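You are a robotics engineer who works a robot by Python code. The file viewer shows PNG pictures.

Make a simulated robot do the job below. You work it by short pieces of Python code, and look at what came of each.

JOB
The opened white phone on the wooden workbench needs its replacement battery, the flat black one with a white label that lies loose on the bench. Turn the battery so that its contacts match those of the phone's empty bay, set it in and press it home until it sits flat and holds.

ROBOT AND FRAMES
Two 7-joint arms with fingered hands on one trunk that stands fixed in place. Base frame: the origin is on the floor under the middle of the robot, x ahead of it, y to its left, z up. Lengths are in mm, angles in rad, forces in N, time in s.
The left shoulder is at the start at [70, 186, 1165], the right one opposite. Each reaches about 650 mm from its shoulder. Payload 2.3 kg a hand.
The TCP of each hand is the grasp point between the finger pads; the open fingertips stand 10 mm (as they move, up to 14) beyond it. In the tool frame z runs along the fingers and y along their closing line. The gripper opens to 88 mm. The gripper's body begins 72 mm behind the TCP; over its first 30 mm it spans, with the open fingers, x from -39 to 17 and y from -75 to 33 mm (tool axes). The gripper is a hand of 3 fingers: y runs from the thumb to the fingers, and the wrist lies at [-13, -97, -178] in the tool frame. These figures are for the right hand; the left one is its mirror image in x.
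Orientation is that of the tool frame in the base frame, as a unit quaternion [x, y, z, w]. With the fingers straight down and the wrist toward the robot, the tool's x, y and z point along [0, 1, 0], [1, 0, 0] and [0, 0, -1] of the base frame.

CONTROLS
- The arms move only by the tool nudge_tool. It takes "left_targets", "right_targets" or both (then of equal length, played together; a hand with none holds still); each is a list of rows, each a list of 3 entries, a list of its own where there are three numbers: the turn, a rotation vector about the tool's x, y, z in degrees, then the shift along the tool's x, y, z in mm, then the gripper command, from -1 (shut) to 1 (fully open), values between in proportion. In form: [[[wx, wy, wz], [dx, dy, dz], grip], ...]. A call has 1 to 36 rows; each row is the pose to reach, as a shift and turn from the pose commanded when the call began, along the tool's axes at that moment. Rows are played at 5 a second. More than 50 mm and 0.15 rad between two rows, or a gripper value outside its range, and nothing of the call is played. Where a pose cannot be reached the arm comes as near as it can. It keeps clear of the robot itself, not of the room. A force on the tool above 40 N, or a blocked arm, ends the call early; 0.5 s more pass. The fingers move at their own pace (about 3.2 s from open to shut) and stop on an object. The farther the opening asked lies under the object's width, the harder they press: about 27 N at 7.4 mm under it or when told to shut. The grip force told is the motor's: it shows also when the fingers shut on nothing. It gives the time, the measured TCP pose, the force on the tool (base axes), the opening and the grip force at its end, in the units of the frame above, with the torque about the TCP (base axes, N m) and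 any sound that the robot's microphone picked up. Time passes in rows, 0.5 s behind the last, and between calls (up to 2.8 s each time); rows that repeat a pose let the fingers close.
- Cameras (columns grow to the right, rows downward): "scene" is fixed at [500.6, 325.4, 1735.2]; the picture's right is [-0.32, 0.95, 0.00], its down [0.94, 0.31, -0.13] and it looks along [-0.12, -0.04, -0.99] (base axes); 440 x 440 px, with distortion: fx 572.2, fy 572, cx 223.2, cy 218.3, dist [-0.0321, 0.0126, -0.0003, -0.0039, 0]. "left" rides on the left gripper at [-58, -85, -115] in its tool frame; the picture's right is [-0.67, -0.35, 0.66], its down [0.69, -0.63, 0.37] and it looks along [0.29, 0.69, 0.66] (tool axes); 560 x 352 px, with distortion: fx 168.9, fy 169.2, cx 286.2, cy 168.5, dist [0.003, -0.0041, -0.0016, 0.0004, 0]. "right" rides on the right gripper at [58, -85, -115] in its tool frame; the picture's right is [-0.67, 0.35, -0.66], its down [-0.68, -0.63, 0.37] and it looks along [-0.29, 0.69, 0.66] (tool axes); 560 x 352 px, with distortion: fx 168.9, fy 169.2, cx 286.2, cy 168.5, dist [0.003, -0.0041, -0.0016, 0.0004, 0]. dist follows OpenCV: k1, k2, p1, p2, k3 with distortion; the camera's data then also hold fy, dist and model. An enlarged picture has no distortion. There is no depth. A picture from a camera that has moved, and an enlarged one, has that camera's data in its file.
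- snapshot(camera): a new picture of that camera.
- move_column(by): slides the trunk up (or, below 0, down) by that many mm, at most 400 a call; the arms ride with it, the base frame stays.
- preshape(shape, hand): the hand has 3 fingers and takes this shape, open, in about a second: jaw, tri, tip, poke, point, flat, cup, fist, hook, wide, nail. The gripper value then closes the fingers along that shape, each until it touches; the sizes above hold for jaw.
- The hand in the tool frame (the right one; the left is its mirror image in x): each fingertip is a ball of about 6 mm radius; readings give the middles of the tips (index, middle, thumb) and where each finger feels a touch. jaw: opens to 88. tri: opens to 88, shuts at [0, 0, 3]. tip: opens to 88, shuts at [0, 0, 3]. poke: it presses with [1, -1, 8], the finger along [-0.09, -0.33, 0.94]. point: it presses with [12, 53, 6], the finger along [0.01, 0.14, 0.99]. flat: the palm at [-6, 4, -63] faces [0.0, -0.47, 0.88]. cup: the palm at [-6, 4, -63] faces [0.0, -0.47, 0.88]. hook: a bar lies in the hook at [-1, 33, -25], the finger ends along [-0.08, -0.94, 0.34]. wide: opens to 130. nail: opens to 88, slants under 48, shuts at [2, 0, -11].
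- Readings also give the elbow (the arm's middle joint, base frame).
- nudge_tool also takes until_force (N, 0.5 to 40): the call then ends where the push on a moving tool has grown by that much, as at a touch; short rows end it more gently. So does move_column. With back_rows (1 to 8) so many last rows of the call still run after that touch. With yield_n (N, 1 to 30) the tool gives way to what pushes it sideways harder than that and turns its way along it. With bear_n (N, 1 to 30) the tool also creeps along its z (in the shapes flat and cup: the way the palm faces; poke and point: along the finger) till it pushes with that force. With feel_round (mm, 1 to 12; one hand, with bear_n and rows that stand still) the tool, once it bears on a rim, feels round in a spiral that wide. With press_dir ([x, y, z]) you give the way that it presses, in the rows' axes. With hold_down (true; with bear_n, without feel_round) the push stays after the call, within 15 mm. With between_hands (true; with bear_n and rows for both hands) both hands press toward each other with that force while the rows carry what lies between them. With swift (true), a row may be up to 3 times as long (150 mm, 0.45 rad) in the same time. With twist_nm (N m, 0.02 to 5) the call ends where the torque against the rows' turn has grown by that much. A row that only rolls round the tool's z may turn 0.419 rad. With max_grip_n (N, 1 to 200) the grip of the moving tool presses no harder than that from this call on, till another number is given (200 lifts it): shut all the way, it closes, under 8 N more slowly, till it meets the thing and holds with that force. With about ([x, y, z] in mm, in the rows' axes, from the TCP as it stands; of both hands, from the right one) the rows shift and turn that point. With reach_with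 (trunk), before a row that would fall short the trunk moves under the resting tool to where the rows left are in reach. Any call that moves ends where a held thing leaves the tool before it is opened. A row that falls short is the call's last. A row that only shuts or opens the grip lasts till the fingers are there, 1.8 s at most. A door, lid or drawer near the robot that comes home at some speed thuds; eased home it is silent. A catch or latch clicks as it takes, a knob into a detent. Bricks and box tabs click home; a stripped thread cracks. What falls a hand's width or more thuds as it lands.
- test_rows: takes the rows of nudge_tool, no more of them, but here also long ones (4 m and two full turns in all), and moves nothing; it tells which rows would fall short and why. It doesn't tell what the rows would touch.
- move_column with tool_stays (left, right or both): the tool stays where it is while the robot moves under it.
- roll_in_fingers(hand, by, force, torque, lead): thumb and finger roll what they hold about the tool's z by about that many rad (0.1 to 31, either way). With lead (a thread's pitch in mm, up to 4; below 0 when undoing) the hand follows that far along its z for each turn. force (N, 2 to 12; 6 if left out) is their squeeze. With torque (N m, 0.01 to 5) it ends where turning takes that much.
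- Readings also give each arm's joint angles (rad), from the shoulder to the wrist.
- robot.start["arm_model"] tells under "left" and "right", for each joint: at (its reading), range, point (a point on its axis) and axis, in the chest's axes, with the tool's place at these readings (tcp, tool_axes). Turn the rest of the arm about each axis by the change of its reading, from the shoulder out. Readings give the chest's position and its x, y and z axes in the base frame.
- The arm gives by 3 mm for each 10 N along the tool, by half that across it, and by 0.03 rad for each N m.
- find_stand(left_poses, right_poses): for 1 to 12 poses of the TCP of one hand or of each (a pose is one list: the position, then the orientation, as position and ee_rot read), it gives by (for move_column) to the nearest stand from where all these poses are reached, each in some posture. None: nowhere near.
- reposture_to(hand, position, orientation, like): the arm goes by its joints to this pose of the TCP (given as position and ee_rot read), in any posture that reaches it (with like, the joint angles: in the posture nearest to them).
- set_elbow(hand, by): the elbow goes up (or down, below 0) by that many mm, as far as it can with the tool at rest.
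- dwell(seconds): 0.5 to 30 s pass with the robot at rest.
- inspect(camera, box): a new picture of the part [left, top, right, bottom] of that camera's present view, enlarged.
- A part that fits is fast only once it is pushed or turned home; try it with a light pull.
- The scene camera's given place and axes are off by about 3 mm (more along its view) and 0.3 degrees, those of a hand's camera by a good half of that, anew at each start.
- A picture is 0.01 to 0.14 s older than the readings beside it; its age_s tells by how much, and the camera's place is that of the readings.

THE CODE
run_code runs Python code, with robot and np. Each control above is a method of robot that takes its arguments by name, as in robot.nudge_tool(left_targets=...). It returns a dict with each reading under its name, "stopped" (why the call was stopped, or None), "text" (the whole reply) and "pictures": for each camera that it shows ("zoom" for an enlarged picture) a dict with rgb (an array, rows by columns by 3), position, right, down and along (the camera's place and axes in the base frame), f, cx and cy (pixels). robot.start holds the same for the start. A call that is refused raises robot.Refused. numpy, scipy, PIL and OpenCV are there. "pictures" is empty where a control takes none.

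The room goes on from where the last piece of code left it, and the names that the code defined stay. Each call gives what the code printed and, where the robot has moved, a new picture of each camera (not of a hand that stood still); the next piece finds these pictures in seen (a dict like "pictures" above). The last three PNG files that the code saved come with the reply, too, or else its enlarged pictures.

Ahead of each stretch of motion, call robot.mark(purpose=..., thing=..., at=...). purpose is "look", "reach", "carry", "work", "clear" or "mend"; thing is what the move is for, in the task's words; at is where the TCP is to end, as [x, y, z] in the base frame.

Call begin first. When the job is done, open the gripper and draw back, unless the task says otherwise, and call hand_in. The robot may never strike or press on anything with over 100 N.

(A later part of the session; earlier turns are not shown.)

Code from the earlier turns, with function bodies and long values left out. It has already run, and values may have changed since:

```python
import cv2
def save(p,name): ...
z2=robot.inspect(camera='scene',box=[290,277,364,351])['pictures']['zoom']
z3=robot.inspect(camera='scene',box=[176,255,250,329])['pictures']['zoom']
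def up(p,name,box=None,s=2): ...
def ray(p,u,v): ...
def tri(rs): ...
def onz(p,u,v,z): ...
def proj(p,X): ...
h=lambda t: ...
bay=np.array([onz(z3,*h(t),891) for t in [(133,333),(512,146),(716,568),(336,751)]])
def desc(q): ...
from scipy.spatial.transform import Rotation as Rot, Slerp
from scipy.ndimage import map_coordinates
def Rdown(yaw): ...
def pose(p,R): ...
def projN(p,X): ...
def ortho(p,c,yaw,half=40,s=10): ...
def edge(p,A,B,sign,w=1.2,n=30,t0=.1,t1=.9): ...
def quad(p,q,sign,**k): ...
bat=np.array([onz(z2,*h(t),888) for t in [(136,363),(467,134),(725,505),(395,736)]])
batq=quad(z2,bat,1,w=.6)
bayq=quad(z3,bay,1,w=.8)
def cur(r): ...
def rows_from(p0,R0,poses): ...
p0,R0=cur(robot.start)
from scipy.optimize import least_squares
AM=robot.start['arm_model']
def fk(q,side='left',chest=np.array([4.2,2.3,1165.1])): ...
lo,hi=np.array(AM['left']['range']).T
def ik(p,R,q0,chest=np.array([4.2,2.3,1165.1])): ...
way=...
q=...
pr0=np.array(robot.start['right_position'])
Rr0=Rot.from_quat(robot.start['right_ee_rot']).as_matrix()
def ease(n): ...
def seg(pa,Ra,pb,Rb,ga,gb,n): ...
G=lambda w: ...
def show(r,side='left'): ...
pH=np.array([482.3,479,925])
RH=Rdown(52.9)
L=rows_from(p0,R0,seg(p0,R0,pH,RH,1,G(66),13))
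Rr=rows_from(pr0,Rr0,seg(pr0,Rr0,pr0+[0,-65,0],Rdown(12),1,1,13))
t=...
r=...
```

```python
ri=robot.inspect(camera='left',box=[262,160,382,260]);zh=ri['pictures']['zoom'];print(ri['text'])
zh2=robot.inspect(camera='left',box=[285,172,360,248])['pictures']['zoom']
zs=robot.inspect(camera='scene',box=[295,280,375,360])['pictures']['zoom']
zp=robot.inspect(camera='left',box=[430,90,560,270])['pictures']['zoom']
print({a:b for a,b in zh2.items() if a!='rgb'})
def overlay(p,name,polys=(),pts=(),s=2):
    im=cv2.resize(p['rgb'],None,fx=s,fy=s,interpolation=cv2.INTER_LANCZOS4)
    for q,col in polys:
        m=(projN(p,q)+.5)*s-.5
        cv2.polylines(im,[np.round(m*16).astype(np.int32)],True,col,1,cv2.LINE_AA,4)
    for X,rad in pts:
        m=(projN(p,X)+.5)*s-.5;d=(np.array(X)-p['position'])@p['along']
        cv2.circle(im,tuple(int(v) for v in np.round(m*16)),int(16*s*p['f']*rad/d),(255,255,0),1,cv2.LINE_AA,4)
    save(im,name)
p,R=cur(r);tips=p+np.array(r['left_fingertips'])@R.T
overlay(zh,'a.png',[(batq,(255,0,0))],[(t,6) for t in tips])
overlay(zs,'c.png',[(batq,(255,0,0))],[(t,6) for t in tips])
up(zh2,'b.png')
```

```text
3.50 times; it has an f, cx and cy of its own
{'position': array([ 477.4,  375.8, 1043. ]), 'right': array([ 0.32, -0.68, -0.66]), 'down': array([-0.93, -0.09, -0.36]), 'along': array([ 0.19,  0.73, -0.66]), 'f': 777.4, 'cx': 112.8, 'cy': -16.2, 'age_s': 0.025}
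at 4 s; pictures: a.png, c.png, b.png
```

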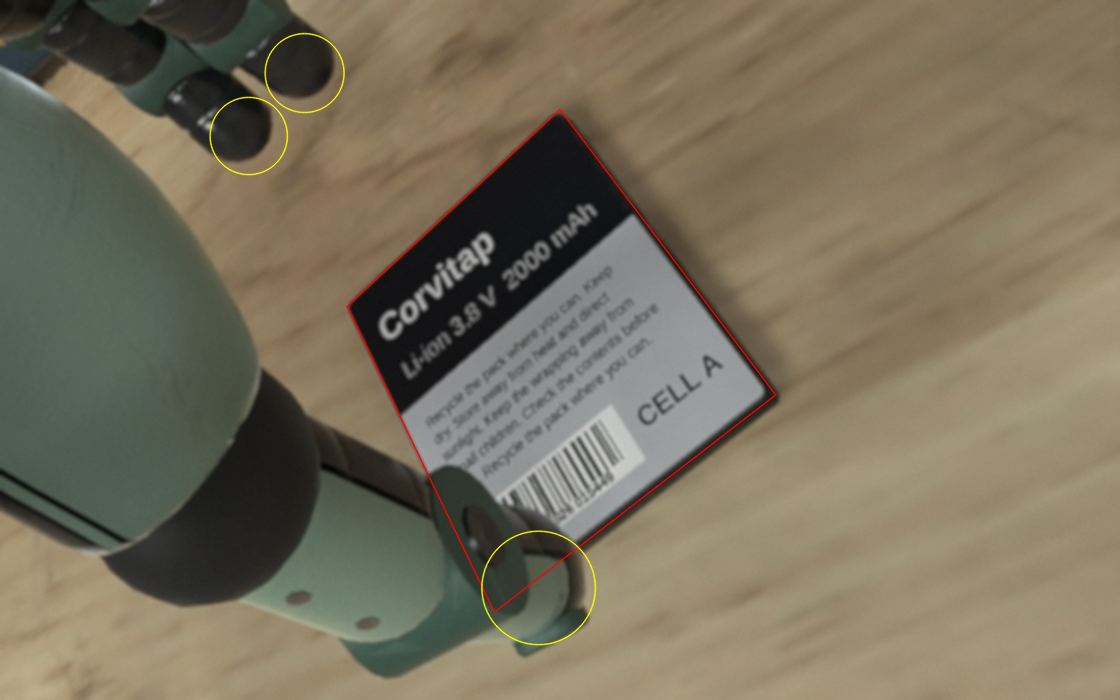

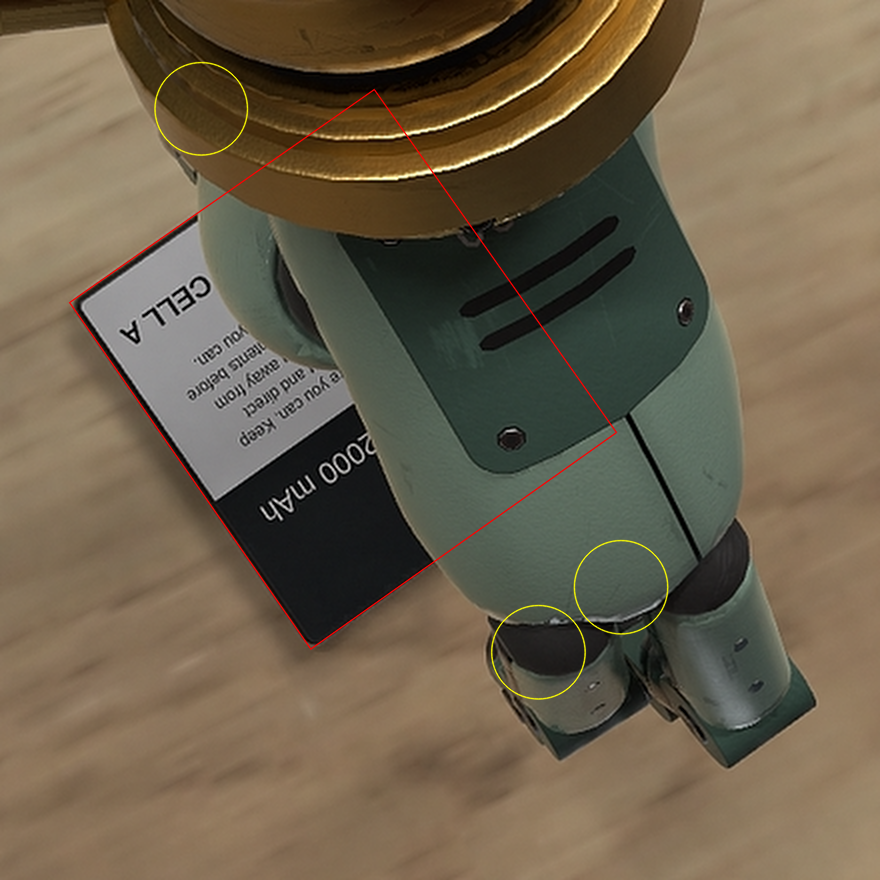

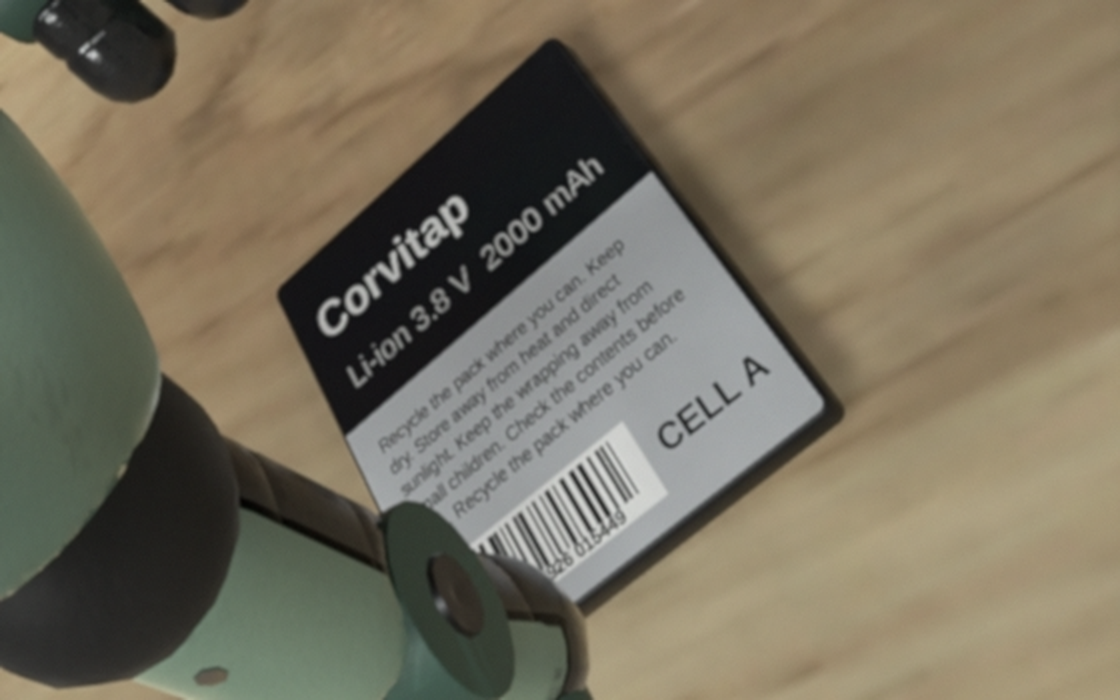

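```python
from scipy.ndimage import gaussian_filter
def Rz(y): return Rot.from_euler('z',y,degrees=True).as_matrix()
def gray(p,s=0):
    g=p['rgb'].astype(float).mean(2);return gaussian_filter(g,s) if s else g
def samp(g,p,X):
    m=projN(p,X);return map_coordinates(g,[m[...,1],m[...,0]],order=1,mode='nearest')
cB=batq.mean(0);RB=Rz(52.92)
# profiles across the edges, both views, on plane z=888
def prof_edges(p,c,R,axis,other,rng):
    ss=np.arange(*rng,.02);X=np.zeros((len(other),len(ss),3));X[...,axis]=ss;X[...,1-axis]=np.array(other)[:,None]
    m=projN(p,c+X@R.T);pr=map_coordinates(gray(p),[m[...,1],m[...,0]],order=3,mode='nearest').mean(0);gr=gaussian_filter(np.gradient(pr,.02),2)
    from scipy.signal import find_peaks
    return [(round(float(ss[i]),2),int(gr[i])) for i in find_peaks(abs(gr),height=20)[0]]
for nm,pp in (('scene',z2),('hand',zh2)):
    print(nm,'cam in batt frame',RB.T@(pp['position']-cB))
    print(' near',prof_edges(pp,cB,RB,0,np.arange(-20,-8,.5),(-36,-25)))
    print(' far',prof_edges(pp,cB,RB,0,np.arange(-20,-8,.5),(24,32)))
    print(' mid',prof_edges(pp,cB,RB,0,np.arange(-20,-8,.5),(2.5,7.5)))
    print(' right',prof_edges(pp,cB,RB,1,np.arange(-14,2,.5),(-32,-22)))
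    print(' left',prof_edges(pp,cB,RB,1,np.arange(-4,3,.5),(22.5,30)))
save(np.hstack([ortho(z2,cB,52.92),ortho(zh2,cB,52.92)]),'a.png');up(zp,'b.png')
```

```text
scene cam in batt frame [-111.22 -107.08  847.2 ]
 near [(-28.24, 62), (-27.84, -310), (-26.96, 487), (-26.6, -108)]
 far [(27.46, -33), (27.8, 158), (28.14, -23), (29.28, 73)]
 mid [(4.3, 116), (4.66, -641), (5.0, 122), (5.28, -20)]
 right [(-25.3, -188), (-24.52, 567), (-24.14, -103)]
 left [(24.16, -20), (24.46, 122), (24.86, -608), (25.28, 489), (25.68, -77)]
hand cam in batt frame [-85.   -58.19 155.  ]
 near [(-28.86, -176), (-26.92, 226)]
 far [(27.86, 125)]
 mid [(5.08, -211)]
 right [(-25.84, -64), (-25.26, -39), (-24.64, 242)]
 left [(25.08, -147), (25.58, 87), (27.46, -23), (27.86, -21), (29.64, -22)]
at 4 s; pictures: a.png, b.png
```

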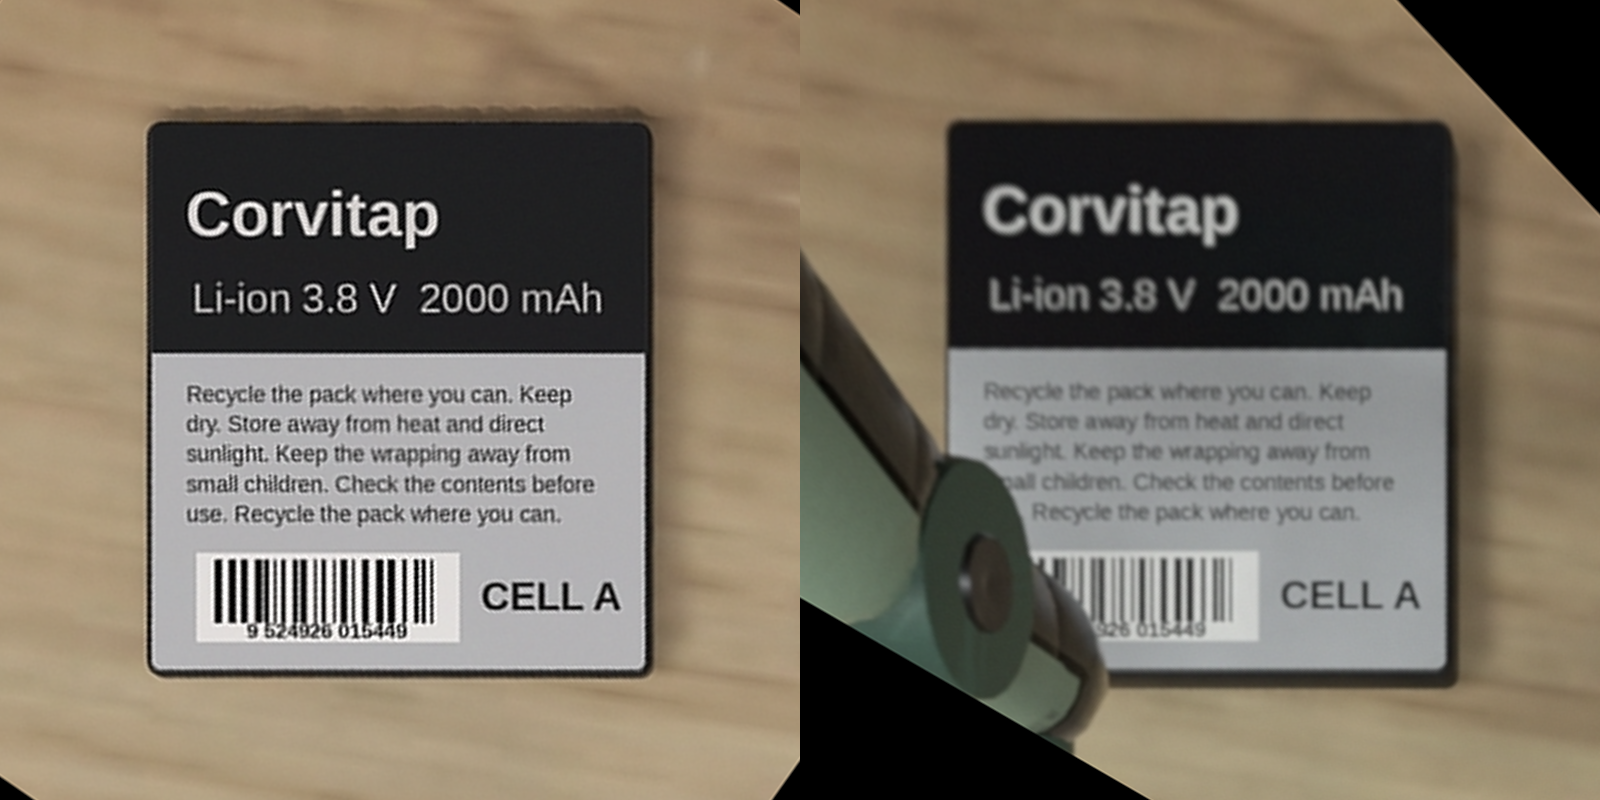

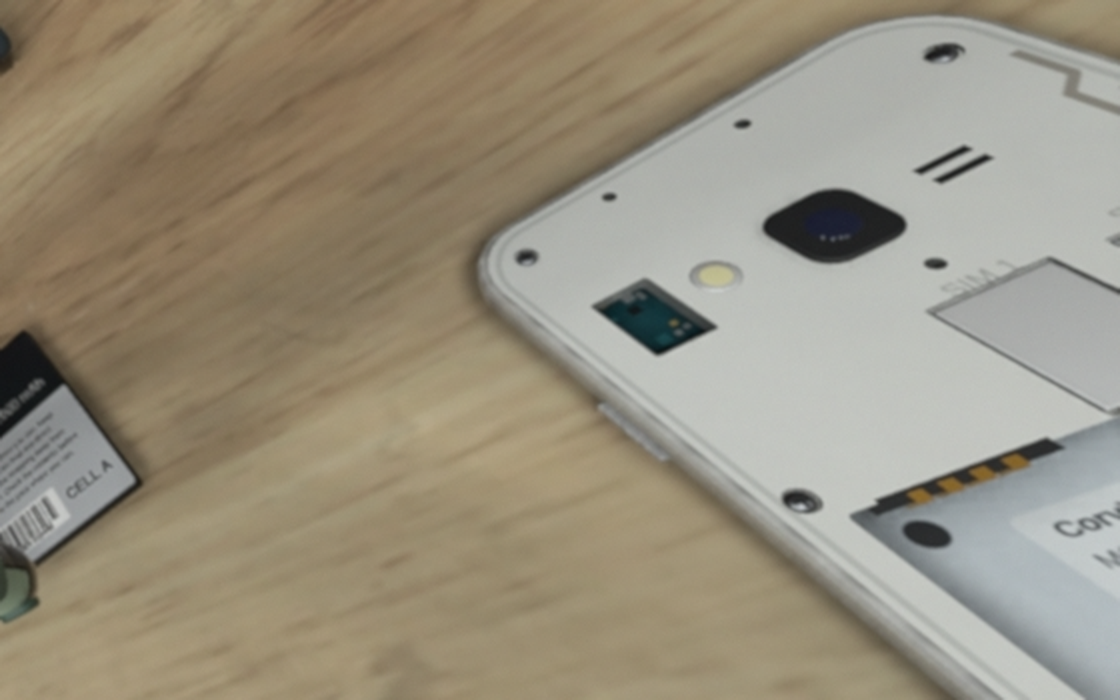

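```python
p,R=cur(r)
cBt=cB+RB@np.array([.23,.23,0])
tgt=cBt+RB@np.array([.5,-.5,0])
zs_=[925,920.5,915.5,910.5,905.5,901,897.5,895.7,894.7,893.9,893.1,892.3,891.5,890.7,889.9,889.1]
poses=[]
for i,z in enumerate(zs_):
    s=min(1,(i+1)/4);xy=p[:2]+(tgt[:2]-p[:2])*s
    poses.append((np.r_[xy,z],R,G(66)))
robot.mark(purpose='reach',thing='replacement battery',at=[float(tgt[0]),float(tgt[1]),892.5])
r=robot.nudge_tool(left_targets=rows_from(p,R,poses),until_force=2);show(r)
zh=robot.inspect(camera='left',box=[245,150,355,265])['pictures']['zoom']
p,R=cur(r);tips=p+np.array(r['left_fingertips'])@R.T
overlay(zh,'a.png',[(batq,(255,0,0))],[(t,6) for t in tips])
```

```text
clock: 7.7
left_position: [482.2, 481.6, 889.5]
left_ee_rot: [0.319, 0.948, -0.001, 0.0]
left_contact_force: [0.2, 0.1, 0.7]
left_ft_torque: [0.02, 0.01, 0.01]
left_gripper_width: 67.2
left_grip_force: 0.0
left_shape: jaw
left_fingertips: [[-4.4, 40.0, 3.4], [9.2, 39.4, 3.7], [0.0, -40.7, 3.2]]
left_touch: [-, [7.2, 40.3, 10.0], -]
left_joint angles: [1.562, 0.211, -1.012, 0.894, -1.801, 0.497, 2.939]
left_elbow: [290.6, 252.9, 1152.7]
left joints allow a turn about the tool's z of: [0.698, 0.0]
trunk travel left (down, up): [-723.0, 117.0]
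chest position: [4.8, 2.2, 1165.6]
chest axes: [[1.0, 0.0, -0.0048], [0.0, 1.0, -0.0018], [0.0048, 0.0018, 1.0]]
stopped in row 16 (left hand): the force on the tool changed by as much as was asked; the commanded pose now lies on the row's line, as far along as the tool got
yaw 52.8 z [-0.0006, -0.0019, -1.0] tips [[509.9, 510.8, 886.0], [498.7, 518.5, 885.7], [457.6, 449.2, 886.4]]
at 8 s; pictures: scene, left, a.png
```

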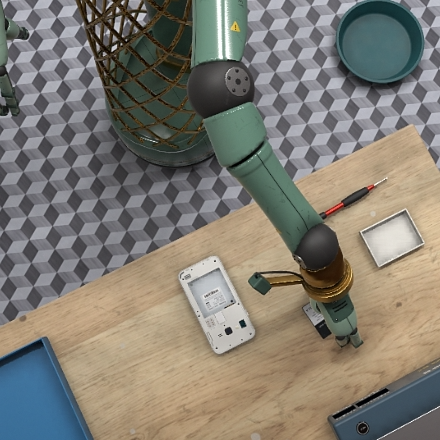

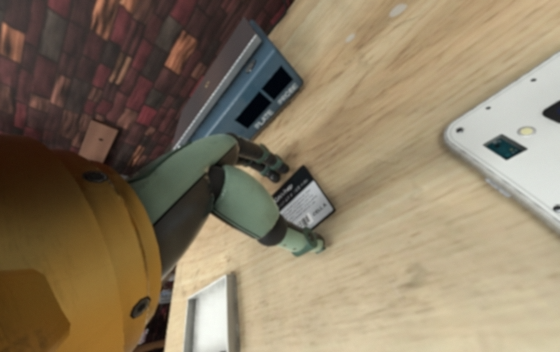

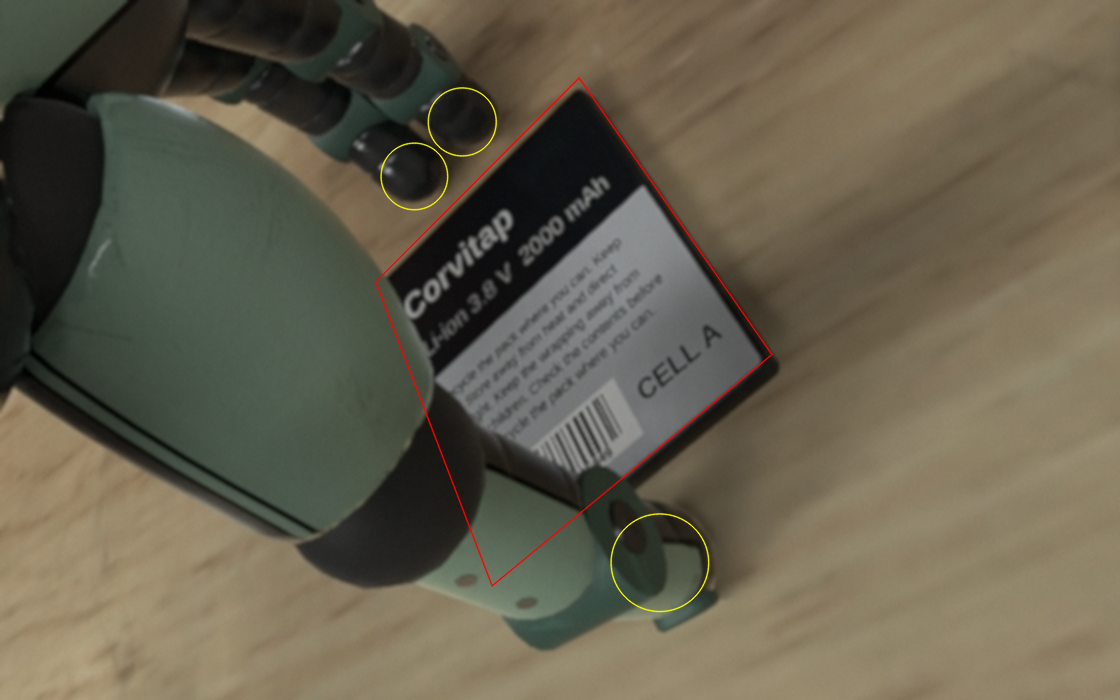

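```python
def totool(pic,r):
    p,R=cur(r);q=dict(pic)
    q['position']=R.T@(pic['position']-p)
    for k in ('right','down','along'): q[k]=R.T@pic[k]
    return q
zt=totool(zh,r);print({a:np.round(b,4).tolist() for a,b in zt.items() if a!='rgb'})
CAM={k:zt[k] for k in ('position','right','down','along')}
def T(pic):
    q=dict(pic);q.update(CAM);return q
lin=lambda g:(g/255)**2.2
def fitplane(pic,tmpl,c0,R0_,maskf,half=(30,30),res=.15,dof=6,blur=(1.0,.5,.3),ctr=(0,0)):
    # tmpl=(picture, centre, rotation): texture of the plane; returns pose of the plane in pic's frame
    gu=np.arange(-half[0],half[0],res)+ctr[0];gv=np.arange(-half[1],half[1],res)+ctr[1]
    U,V=np.meshgrid(gu,gv,indexing='ij');X=np.stack([U,V,0*U],-1);M=maskf(U,V)
    t=samp(lin(gray(tmpl[0])),tmpl[0],tmpl[1]+X@tmpl[2].T);g=lin(gray(pic))
    x=np.zeros(6);idx={6:[0,1,2,3,4,5],4:[0,1,2,5],3:[0,1,5]}[dof]
    def P(x): return c0+R0_@x[:3],R0_@Rot.from_rotvec(x[3:]/50).as_matrix()
    for b in blur:
        tb=gaussian_filter(t,b/res)[M];u=U[M]/30;v=V[M]/30
        A=np.stack([tb,tb*u,tb*v,tb*u*u,tb*v*v,tb*u*v,0*u+1,u,v],1);Q=np.linalg.qr(A)[0]
        def f(y):
            xx=np.zeros(6);xx[idx]=y-1;c,R=P(xx)
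            s=gaussian_filter(samp(g,pic,c+X@R.T),b/res)[M];s=s/s.std()
            return s-Q@(Q.T@s)
        sol=least_squares(f,x[idx]+1,diff_step=1e-2,loss='soft_l1',f_scale=.2,max_nfev=25);x[idx]=sol.x-1
    return (*P(x),float(np.sqrt((sol.fun**2).mean())))
TB=(z2,cBt,RB)
Rbt=np.array([[0,1,0],[1,0,0],[0,0,-1.]])  # battery axes in tool frame when aligned
mB=lambda U,V:(U>-27.3)&(U<25)&(V>-25.1)&(V<np.where(U<-12,-2,14))
def rep(n,c,R,e): print(n,c.round(2),'rot(deg, own axes)',np.degrees(Rot.from_matrix(Rbt.T@R).as_rotvec()).round(2),'err',round(e,3))
for dof in (6,4):
    c,Rb,e=fitplane(T(zh),TB,np.array([0,-2,5.]),Rbt,mB,dof=dof);rep('now',c,Rb,e)
    rep('hover',*fitplane(T(zh2),TB,np.array([.5,1.5,40.]),Rbt,mB,dof=dof))
zf=robot.inspect(camera='left',box=[258,150,300,190])['pictures']['zoom']
zg=robot.inspect(camera='left',box=[290,222,340,262])['pictures']['zoom']
overlay(T(zf),'a.png',[],[(t,6) for t in r['left_fingertips']]);overlay(T(zg),'b.png',[],[(t,6) for t in r['left_fingertips']])
```

```text
{'position': [-59.2018, -85.9027, -114.7997], 'right': [-0.6669, -0.3486, 0.6585], 'down': [0.6876, -0.6285, 0.3637], 'along': [0.2871, 0.6954, 0.6589], 'f': 513.7, 'cx': 238.0, 'cy': 56.1, 'age_s': 0.041}
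now [-0.76 -2.48  1.99] rot(deg, own axes) [ 0.21 -0.51 -0.09] err 0.167
hover [-0.57 -0.33 39.17] rot(deg, own axes) [ 0.18 -0.25 -0.03] err 0.095
now [-0.99 -2.86  1.45] rot(deg, own axes) [ 0.    0.   -0.09] err 0.168
hover [-0.7  -0.54 38.79] rot(deg, own axes) [ 0.    0.   -0.04] err 0.096
at 8 s; pictures: a.png, b.png
```

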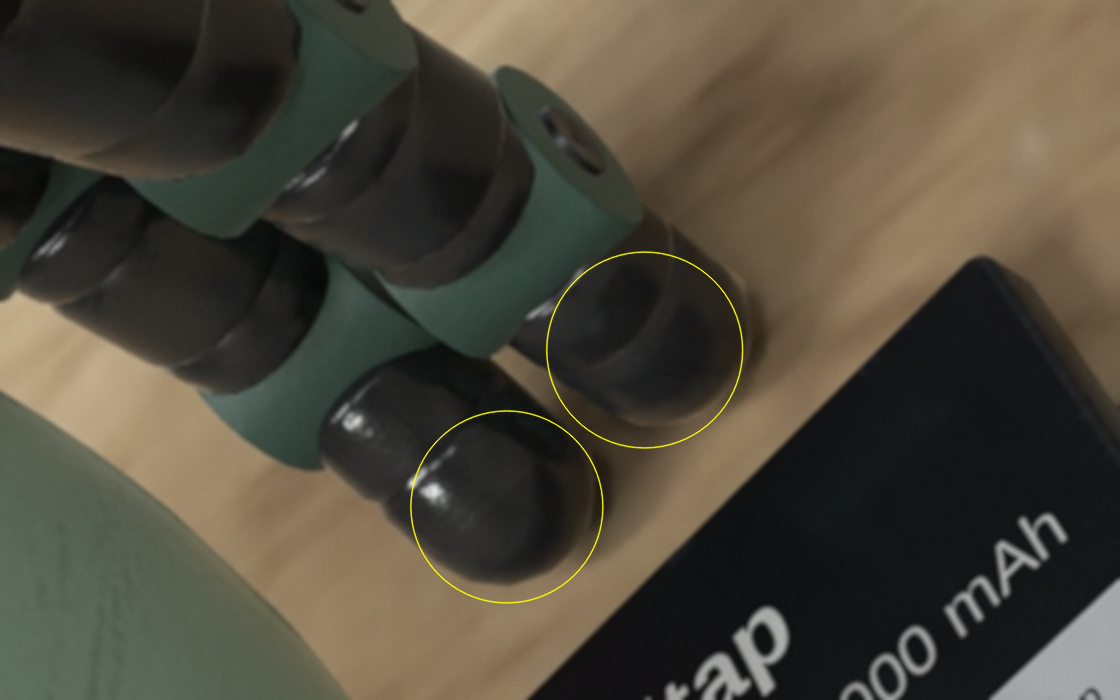

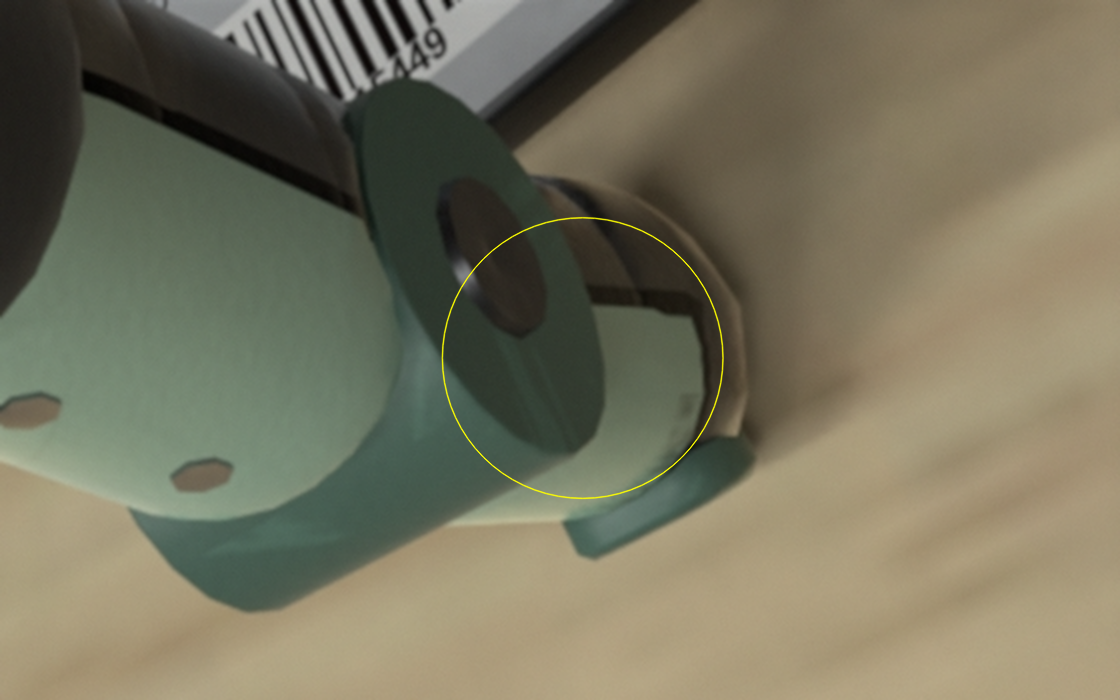

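```python
CAM['position']=np.array([-58.,-85,-115])
robot.mark(purpose='reach',thing='replacement battery',at=[482.2,481,889.5])
r=robot.nudge_tool(left_targets=[[[0,0,0],[0,0,0],-1]],max_grip_n=8);show(r)
zh=robot.inspect(camera='left',box=[255,155,350,250])['pictures']['zoom']
rep('gripped',*fitplane(T(zh),TB,np.array([0,-1,2.]),Rbt,mB))
overlay(T(zh),'a.png',[],[(t,6) for t in r['left_fingertips']])
```

```text
clock: 9.2
left_position: [480.9, 480.7, 891.0]
left_ee_rot: [0.319, 0.948, -0.001, 0.0]
left_contact_force: [0.4, 0.2, 3.1]
left_mean force: [0.07, 0.16, 1.25]
left_ft_torque: [0.03, -0.02, -0.03]
left_gripper_width: 50.8
left_grip_force: 5.3
left_shape: jaw
left_fingertips: [[-4.7, 31.2, 3.5], [9.0, 31.3, 2.4], [0.0, -32.1, 3.5]]
left_touch: [[-5.7, 27.0, 5.8], [9.1, 26.7, 5.5], [-0.8, -29.4, 5.6]]
left_joint angles: [1.566, 0.213, -1.009, 0.901, -1.798, 0.497, 2.93]
left_elbow: [289.7, 251.5, 1152.2]
left joints allow a turn about the tool's z of: [0.698, 0.0]
trunk travel left (down, up): [-723.0, 117.0]
chest position: [6.1, 1.9, 1165.2]
chest axes: [[1.0, 0.0, -0.0044], [0.0, 1.0, -0.0013], [0.0044, 0.0013, 1.0]]
yaw 52.8 z [-0.0006, -0.0019, -1.0] tips [[503.5, 502.7, 887.4], [492.7, 511.1, 888.5], [461.5, 455.1, 887.6]]
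gripped [-0.63 -2.25  2.31] rot(deg, own axes) [ 0.22 -0.27  0.27] err 0.171
at 9 s; pictures: scene, left, a.png
```

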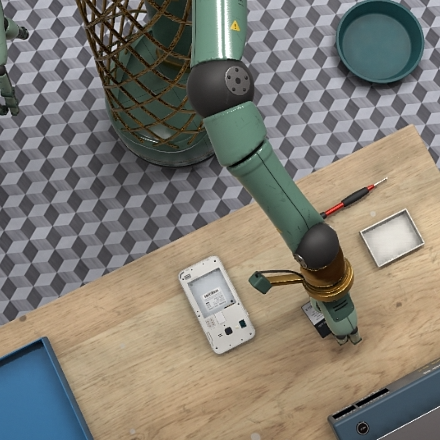

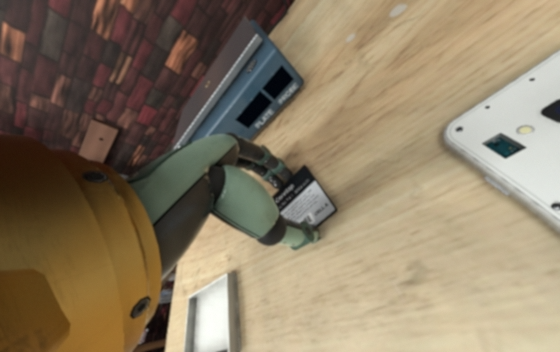

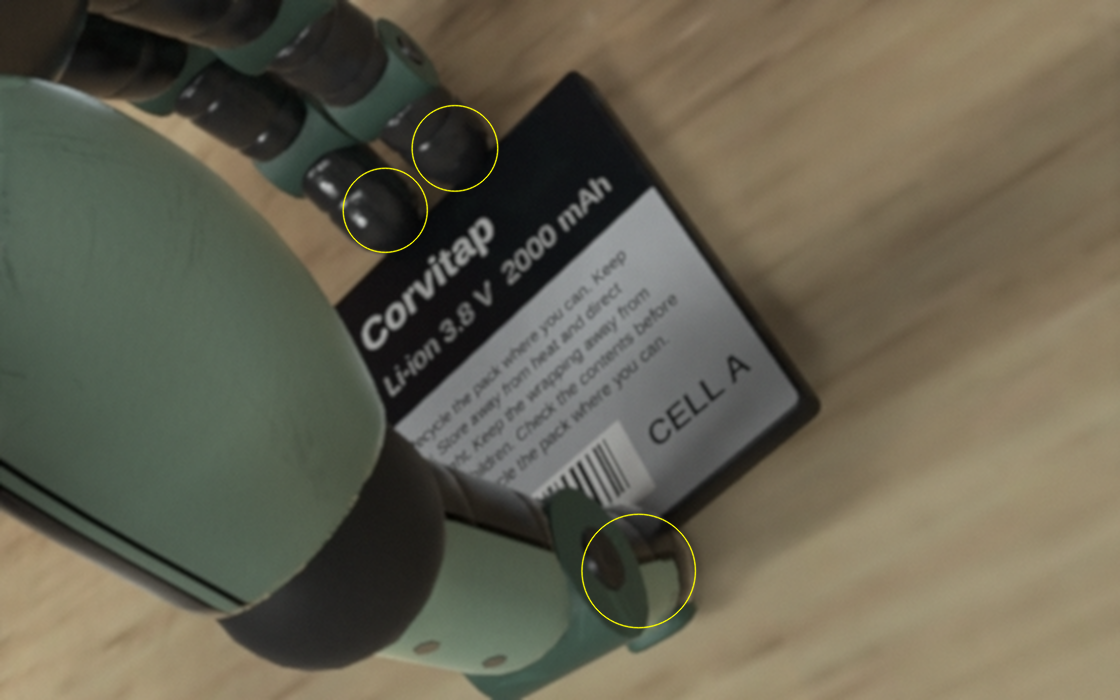

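```python
robot.mark(purpose='carry',thing='replacement battery',at=[482,480.5,912])
r=robot.nudge_tool(left_targets=[[[0,0,0],[0,0,-d],-1] for d in (1.5,5,11,17,22)]);show(r)
zh=robot.inspect(camera='left',box=[255,155,350,250])['pictures']['zoom']
cb,Rb,e=fitplane(T(zh),TB,np.array([-.6,-2.2,2.3]),Rbt,mB);rep('lifted',cb,Rb,e)
overlay(T(zh),'a.png',[],[(t,6) for t in r['left_fingertips']])
```

```text
clock: 10.4
left_position: [480.3, 480.1, 906.3]
left_ee_rot: [0.319, 0.948, -0.001, 0.0]
left_contact_force: [0.0, -0.1, 0.0]
left_ft_torque: [0.01, -0.02, -0.01]
left_gripper_width: 28.6
left_grip_force: 0.0
left_shape: jaw
left_fingertips: [[-4.5, 21.2, 4.0], [8.8, 22.6, 4.0], [-0.1, -20.7, 2.0]]
left_joint angles: [1.62, 0.192, -1.023, 0.953, -1.799, 0.518, 2.904]
left_elbow: [289.0, 249.3, 1164.5]
left joints allow a turn about the tool's z of: [0.873, 0.0]
trunk travel left (down, up): [-723.0, 117.0]
chest position: [7.0, 0.7, 1165.7]
chest axes: [[1.0, 0.0, -0.005], [0.0, 1.0, -0.0018], [0.005, 0.0018, 1.0]]
stopped in row 5 (left hand): the held thing left the tool; the commanded pose is now the measured one
yaw 52.8 z [-0.0006, -0.0019, -1.0] tips [[496.7, 494.3, 902.3], [487.0, 503.4, 902.3], [467.9, 463.5, 904.3]]
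lifted [-16.82 -28.71 -34.52] rot(deg, own axes) [-11.14  14.32  -1.81] err 0.639
at 11 s; pictures: scene, left, a.png
```

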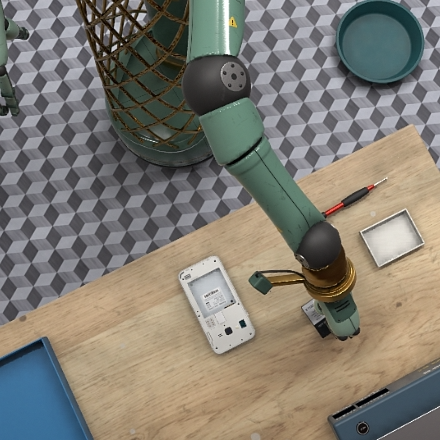

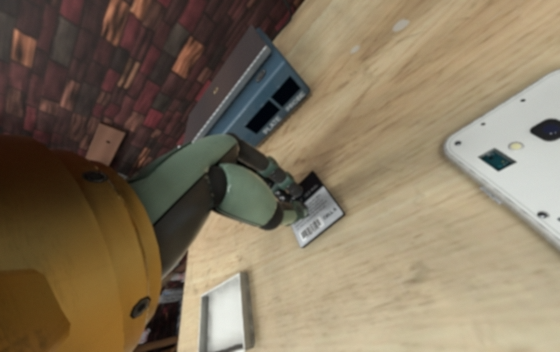

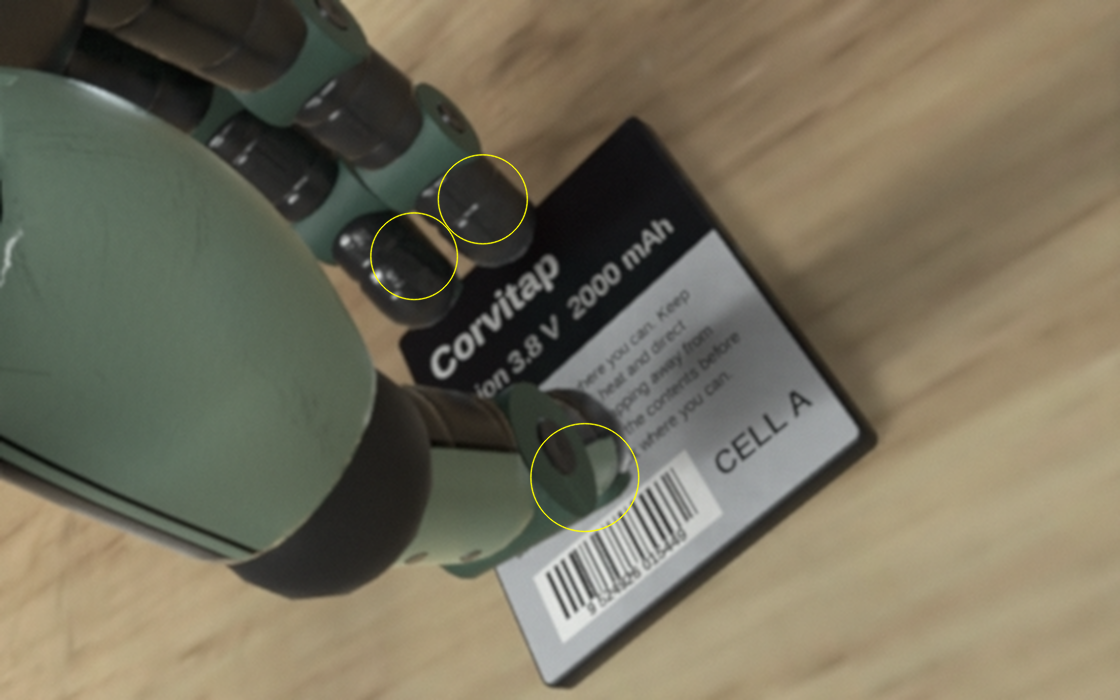

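```python
robot.mark(purpose='mend',thing='replacement battery',at=[481,480,906])
r=robot.preshape(shape='nail',hand='left');show(r)
zh=robot.inspect(camera='left',box=[245,140,365,275])['pictures']['zoom']
cb,Rb,e=fitplane(T(zh),TB,np.array([-.6,-1.2,19]),Rbt,mB,blur=(2,1,.5,.3));rep('lying',cb,Rb,e)
overlay(T(zh),'a.png',[],[(t,6) for t in r['left_fingertips']])
```

```text
clock: 12.0
left_position: [480.5, 480.2, 906.0]
left_ee_rot: [0.319, 0.948, -0.001, 0.0]
left_contact_force: [-0.3, -0.9, 0.7]
left_ft_torque: [0.01, -0.04, -0.02]
left_gripper_width: 82.4
left_grip_force: 0.0
left_shape: nail
left_fingertips: [[-1.3, 46.8, 2.7], [8.0, -3.8, -38.3], [0.1, -47.8, 1.4]]
left_joint angles: [1.618, 0.192, -1.023, 0.953, -1.801, 0.518, 2.906]
left_elbow: [289.0, 249.3, 1164.5]
trunk travel left (down, up): [-723.0, 117.0]
chest position: [7.1, 0.9, 1165.7]
chest axes: [[1.0, 0.0, -0.0051], [0.0, 1.0, -0.002], [0.0051, 0.002, 1.0]]
yaw 52.8 z [-0.0006, -0.0019, -1.0] tips [[509.8, 516.7, 903.2], [471.9, 482.1, 944.3], [451.5, 442.2, 904.7]]
lying [ 0.29 -1.97 17.77] rot(deg, own axes) [ 0.16 -0.77  0.25] err 0.177
at 12 s; pictures: scene, left, a.png
```

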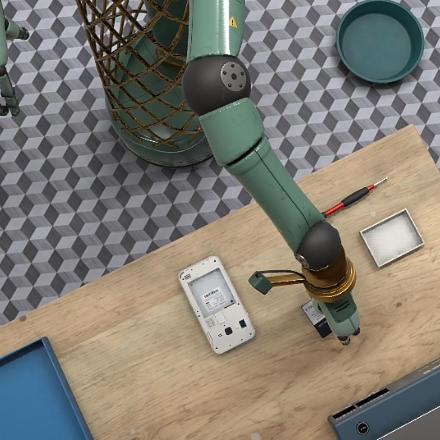

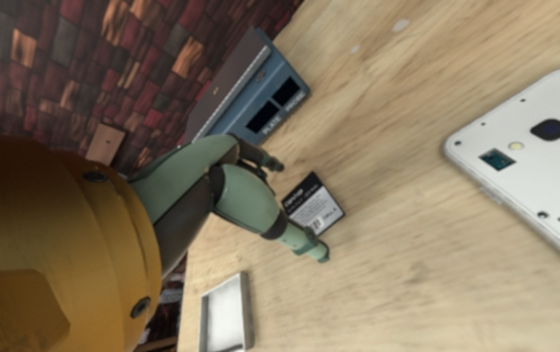

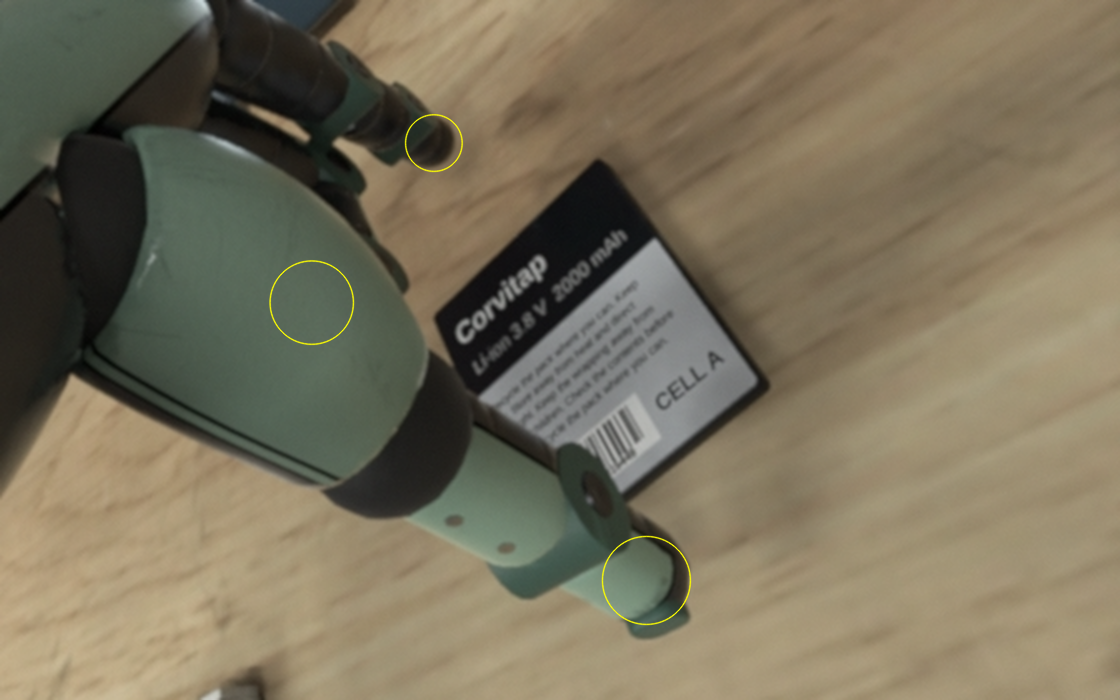

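```python
r=robot.nudge_tool(left_targets=[[[0,0,0],[0,0,0],G(62)]]);show(r)
zh=robot.inspect(camera='left',box=[245,140,355,265])['pictures']['zoom']
zf=robot.inspect(camera='left',box=[250,145,300,190])['pictures']['zoom']
zg=robot.inspect(camera='left',box=[280,215,340,262])['pictures']['zoom']
for z_,n in ((zh,'a.png'),(zf,'b.png'),(zg,'c.png')): overlay(T(z_),n,[],[(t,6) for t in r['left_fingertips'][::2]])
```

```text
clock: 13.3
left_position: [480.5, 480.3, 905.9]
left_ee_rot: [0.319, 0.948, -0.001, 0.0]
left_contact_force: [-0.5, -0.7, 0.3]
left_mean force: [0.03, 0.06, -0.22]
left_ft_torque: [0.01, 0.01, 0.02]
left_gripper_width: 64.5
left_grip_force: 7.7
left_shape: nail
left_fingertips: [[-0.2, 31.1, -0.8], [8.1, -3.5, -40.7], [0.3, -34.2, -1.3]]
left_joint angles: [1.618, 0.192, -1.023, 0.951, -1.801, 0.518, 2.906]
left_elbow: [289.0, 249.3, 1164.5]
left joints allow a turn about the tool's z of: [0.873, 0.0]
trunk travel left (down, up): [-723.0, 117.0]
chest position: [7.1, 0.9, 1165.7]
chest axes: [[1.0, 0.0, -0.0051], [0.0, 1.0, -0.002], [0.0051, 0.002, 1.0]]
yaw 52.8 z [-0.0006, -0.0019, -1.0] tips [[499.5, 505.0, 906.6], [472.0, 482.5, 946.6], [459.6, 453.2, 907.3]]
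at 13 s; pictures: scene, left, a.png, b.png, c.png
```

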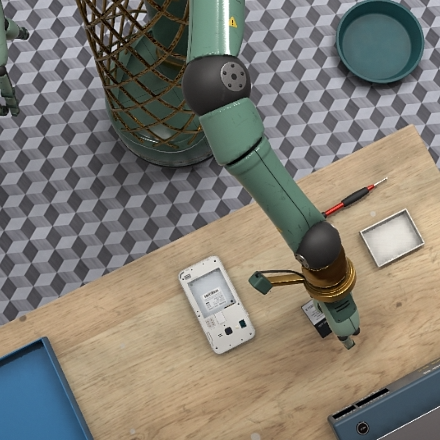

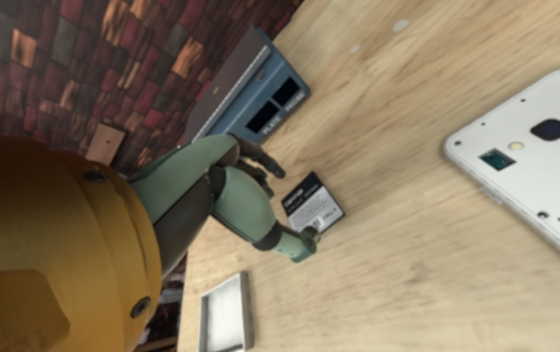

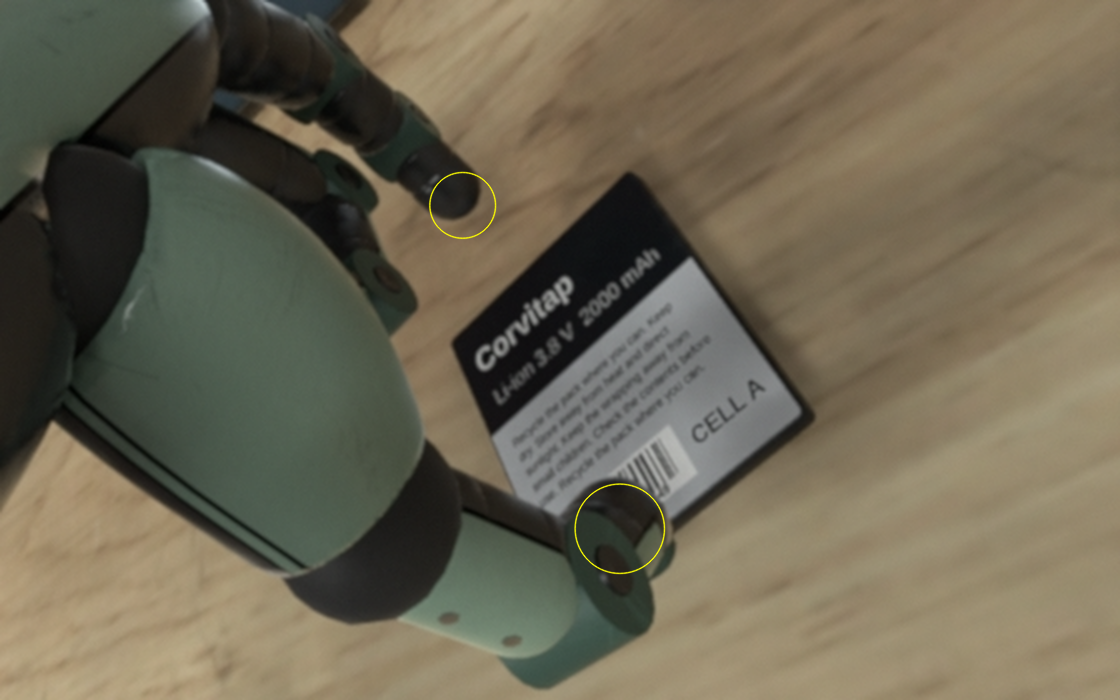

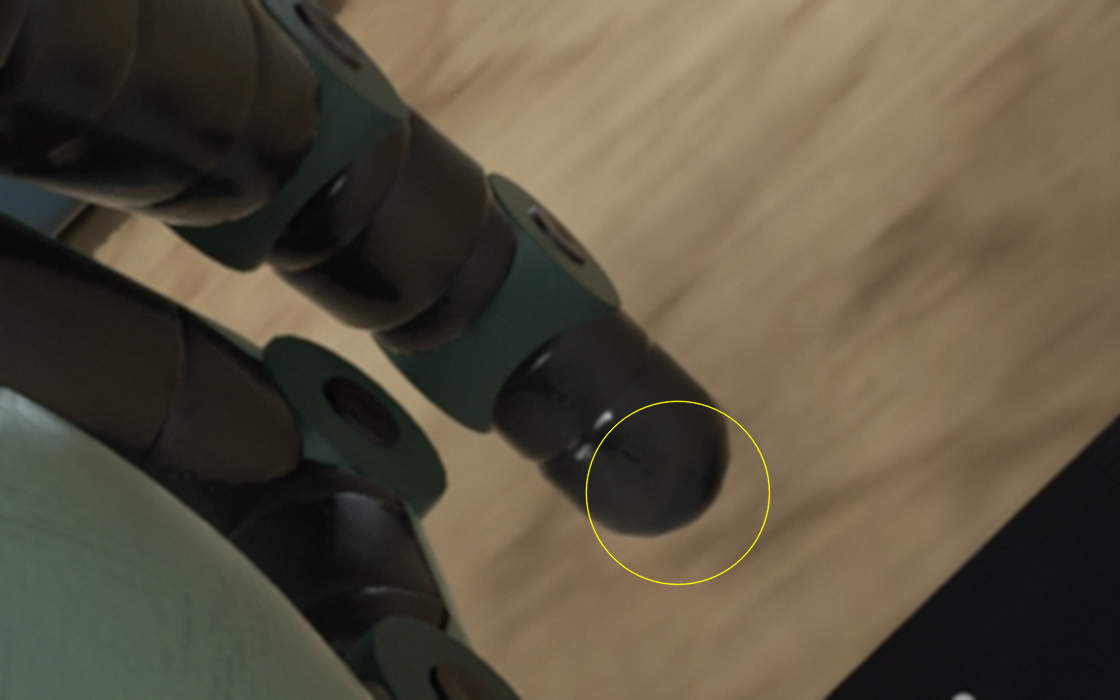

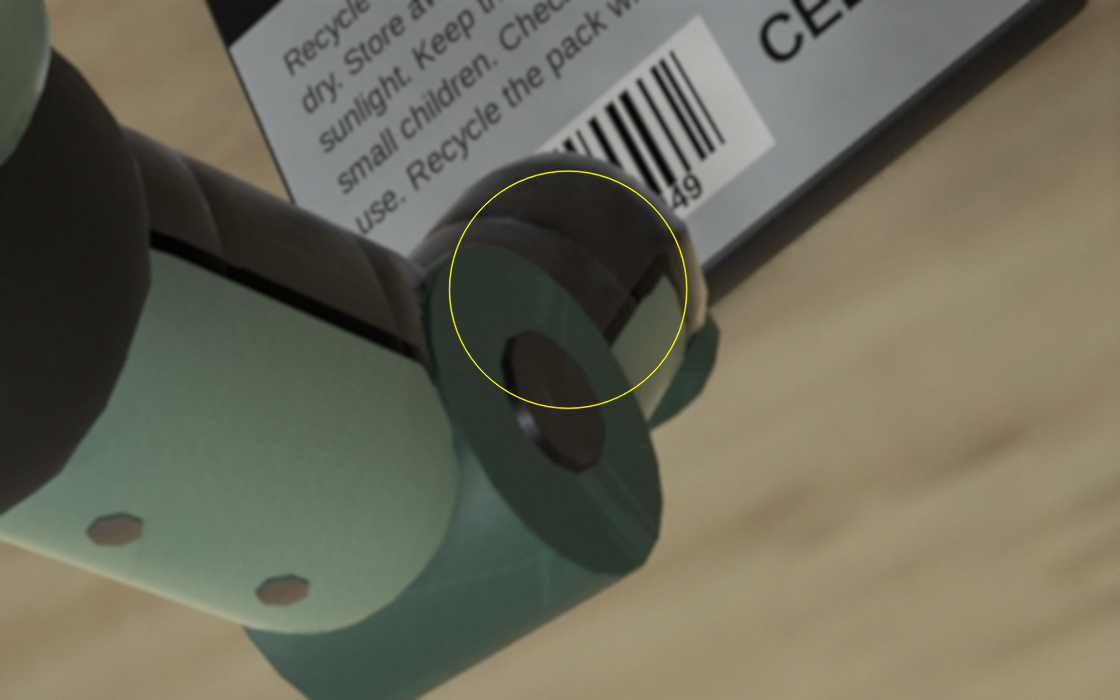

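```python
print(robot.snapshot(camera='left').keys())
r=robot.dwell(seconds=.5);show(r)
zf=robot.inspect(camera='left',box=[250,145,300,190])['pictures']['zoom']
zg=robot.inspect(camera='left',box=[280,215,340,262])['pictures']['zoom']
for z_,n in ((zf,'b.png'),): overlay(T(z_),n,[],[(t,6) for t in r['left_fingertips'][::2]])
pr=robot.snapshot(camera='right')['pictures']['right']
print(proj(pr,[460,453,907]),proj(pr,[499,505,907]))
zs=robot.inspect(camera='scene',box=[325,320,365,360])['pictures']['zoom'];up(zs,'a.png')
zq=robot.inspect(camera='right',box=[70,0,130,40])['pictures']['zoom'];up(zq,'c.png')
```

```text
dict_keys(['stopped', 'text', 'taken', 'pictures'])
clock: 13.8
left_position: [480.5, 480.3, 905.9]
left_ee_rot: [0.319, 0.948, -0.001, 0.0]
left_contact_force: [-0.6, 0.3, 0.4]
left_mean force: [0.27, 0.26, 0.34]
left_ft_torque: [0.02, 0.0, 0.0]
left_gripper_width: 65.2
left_grip_force: 7.9
left_shape: nail
left_fingertips: [[-0.1, 26.8, -1.6], [8.1, -3.0, -45.8], [0.1, -27.2, -1.1]]
left_joint angles: [1.618, 0.192, -1.023, 0.951, -1.801, 0.518, 2.906]
left_elbow: [289.0, 249.3, 1164.5]
trunk travel left (down, up): [-723.0, 117.0]
chest position: [7.1, 0.9, 1165.7]
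chest axes: [[1.0, 0.0, -0.0051], [0.0, 1.0, -0.002], [0.0051, 0.002, 1.0]]
yaw 52.8 z [-0.0006, -0.0019, -1.0] tips [[496.8, 501.6, 907.4], [472.3, 482.9, 951.7], [464.0, 458.7, 907.1]]
[110.6  -29.73] [117.16 -46.97]
at 14 s; pictures: scene, b.png, a.png, c.png
```

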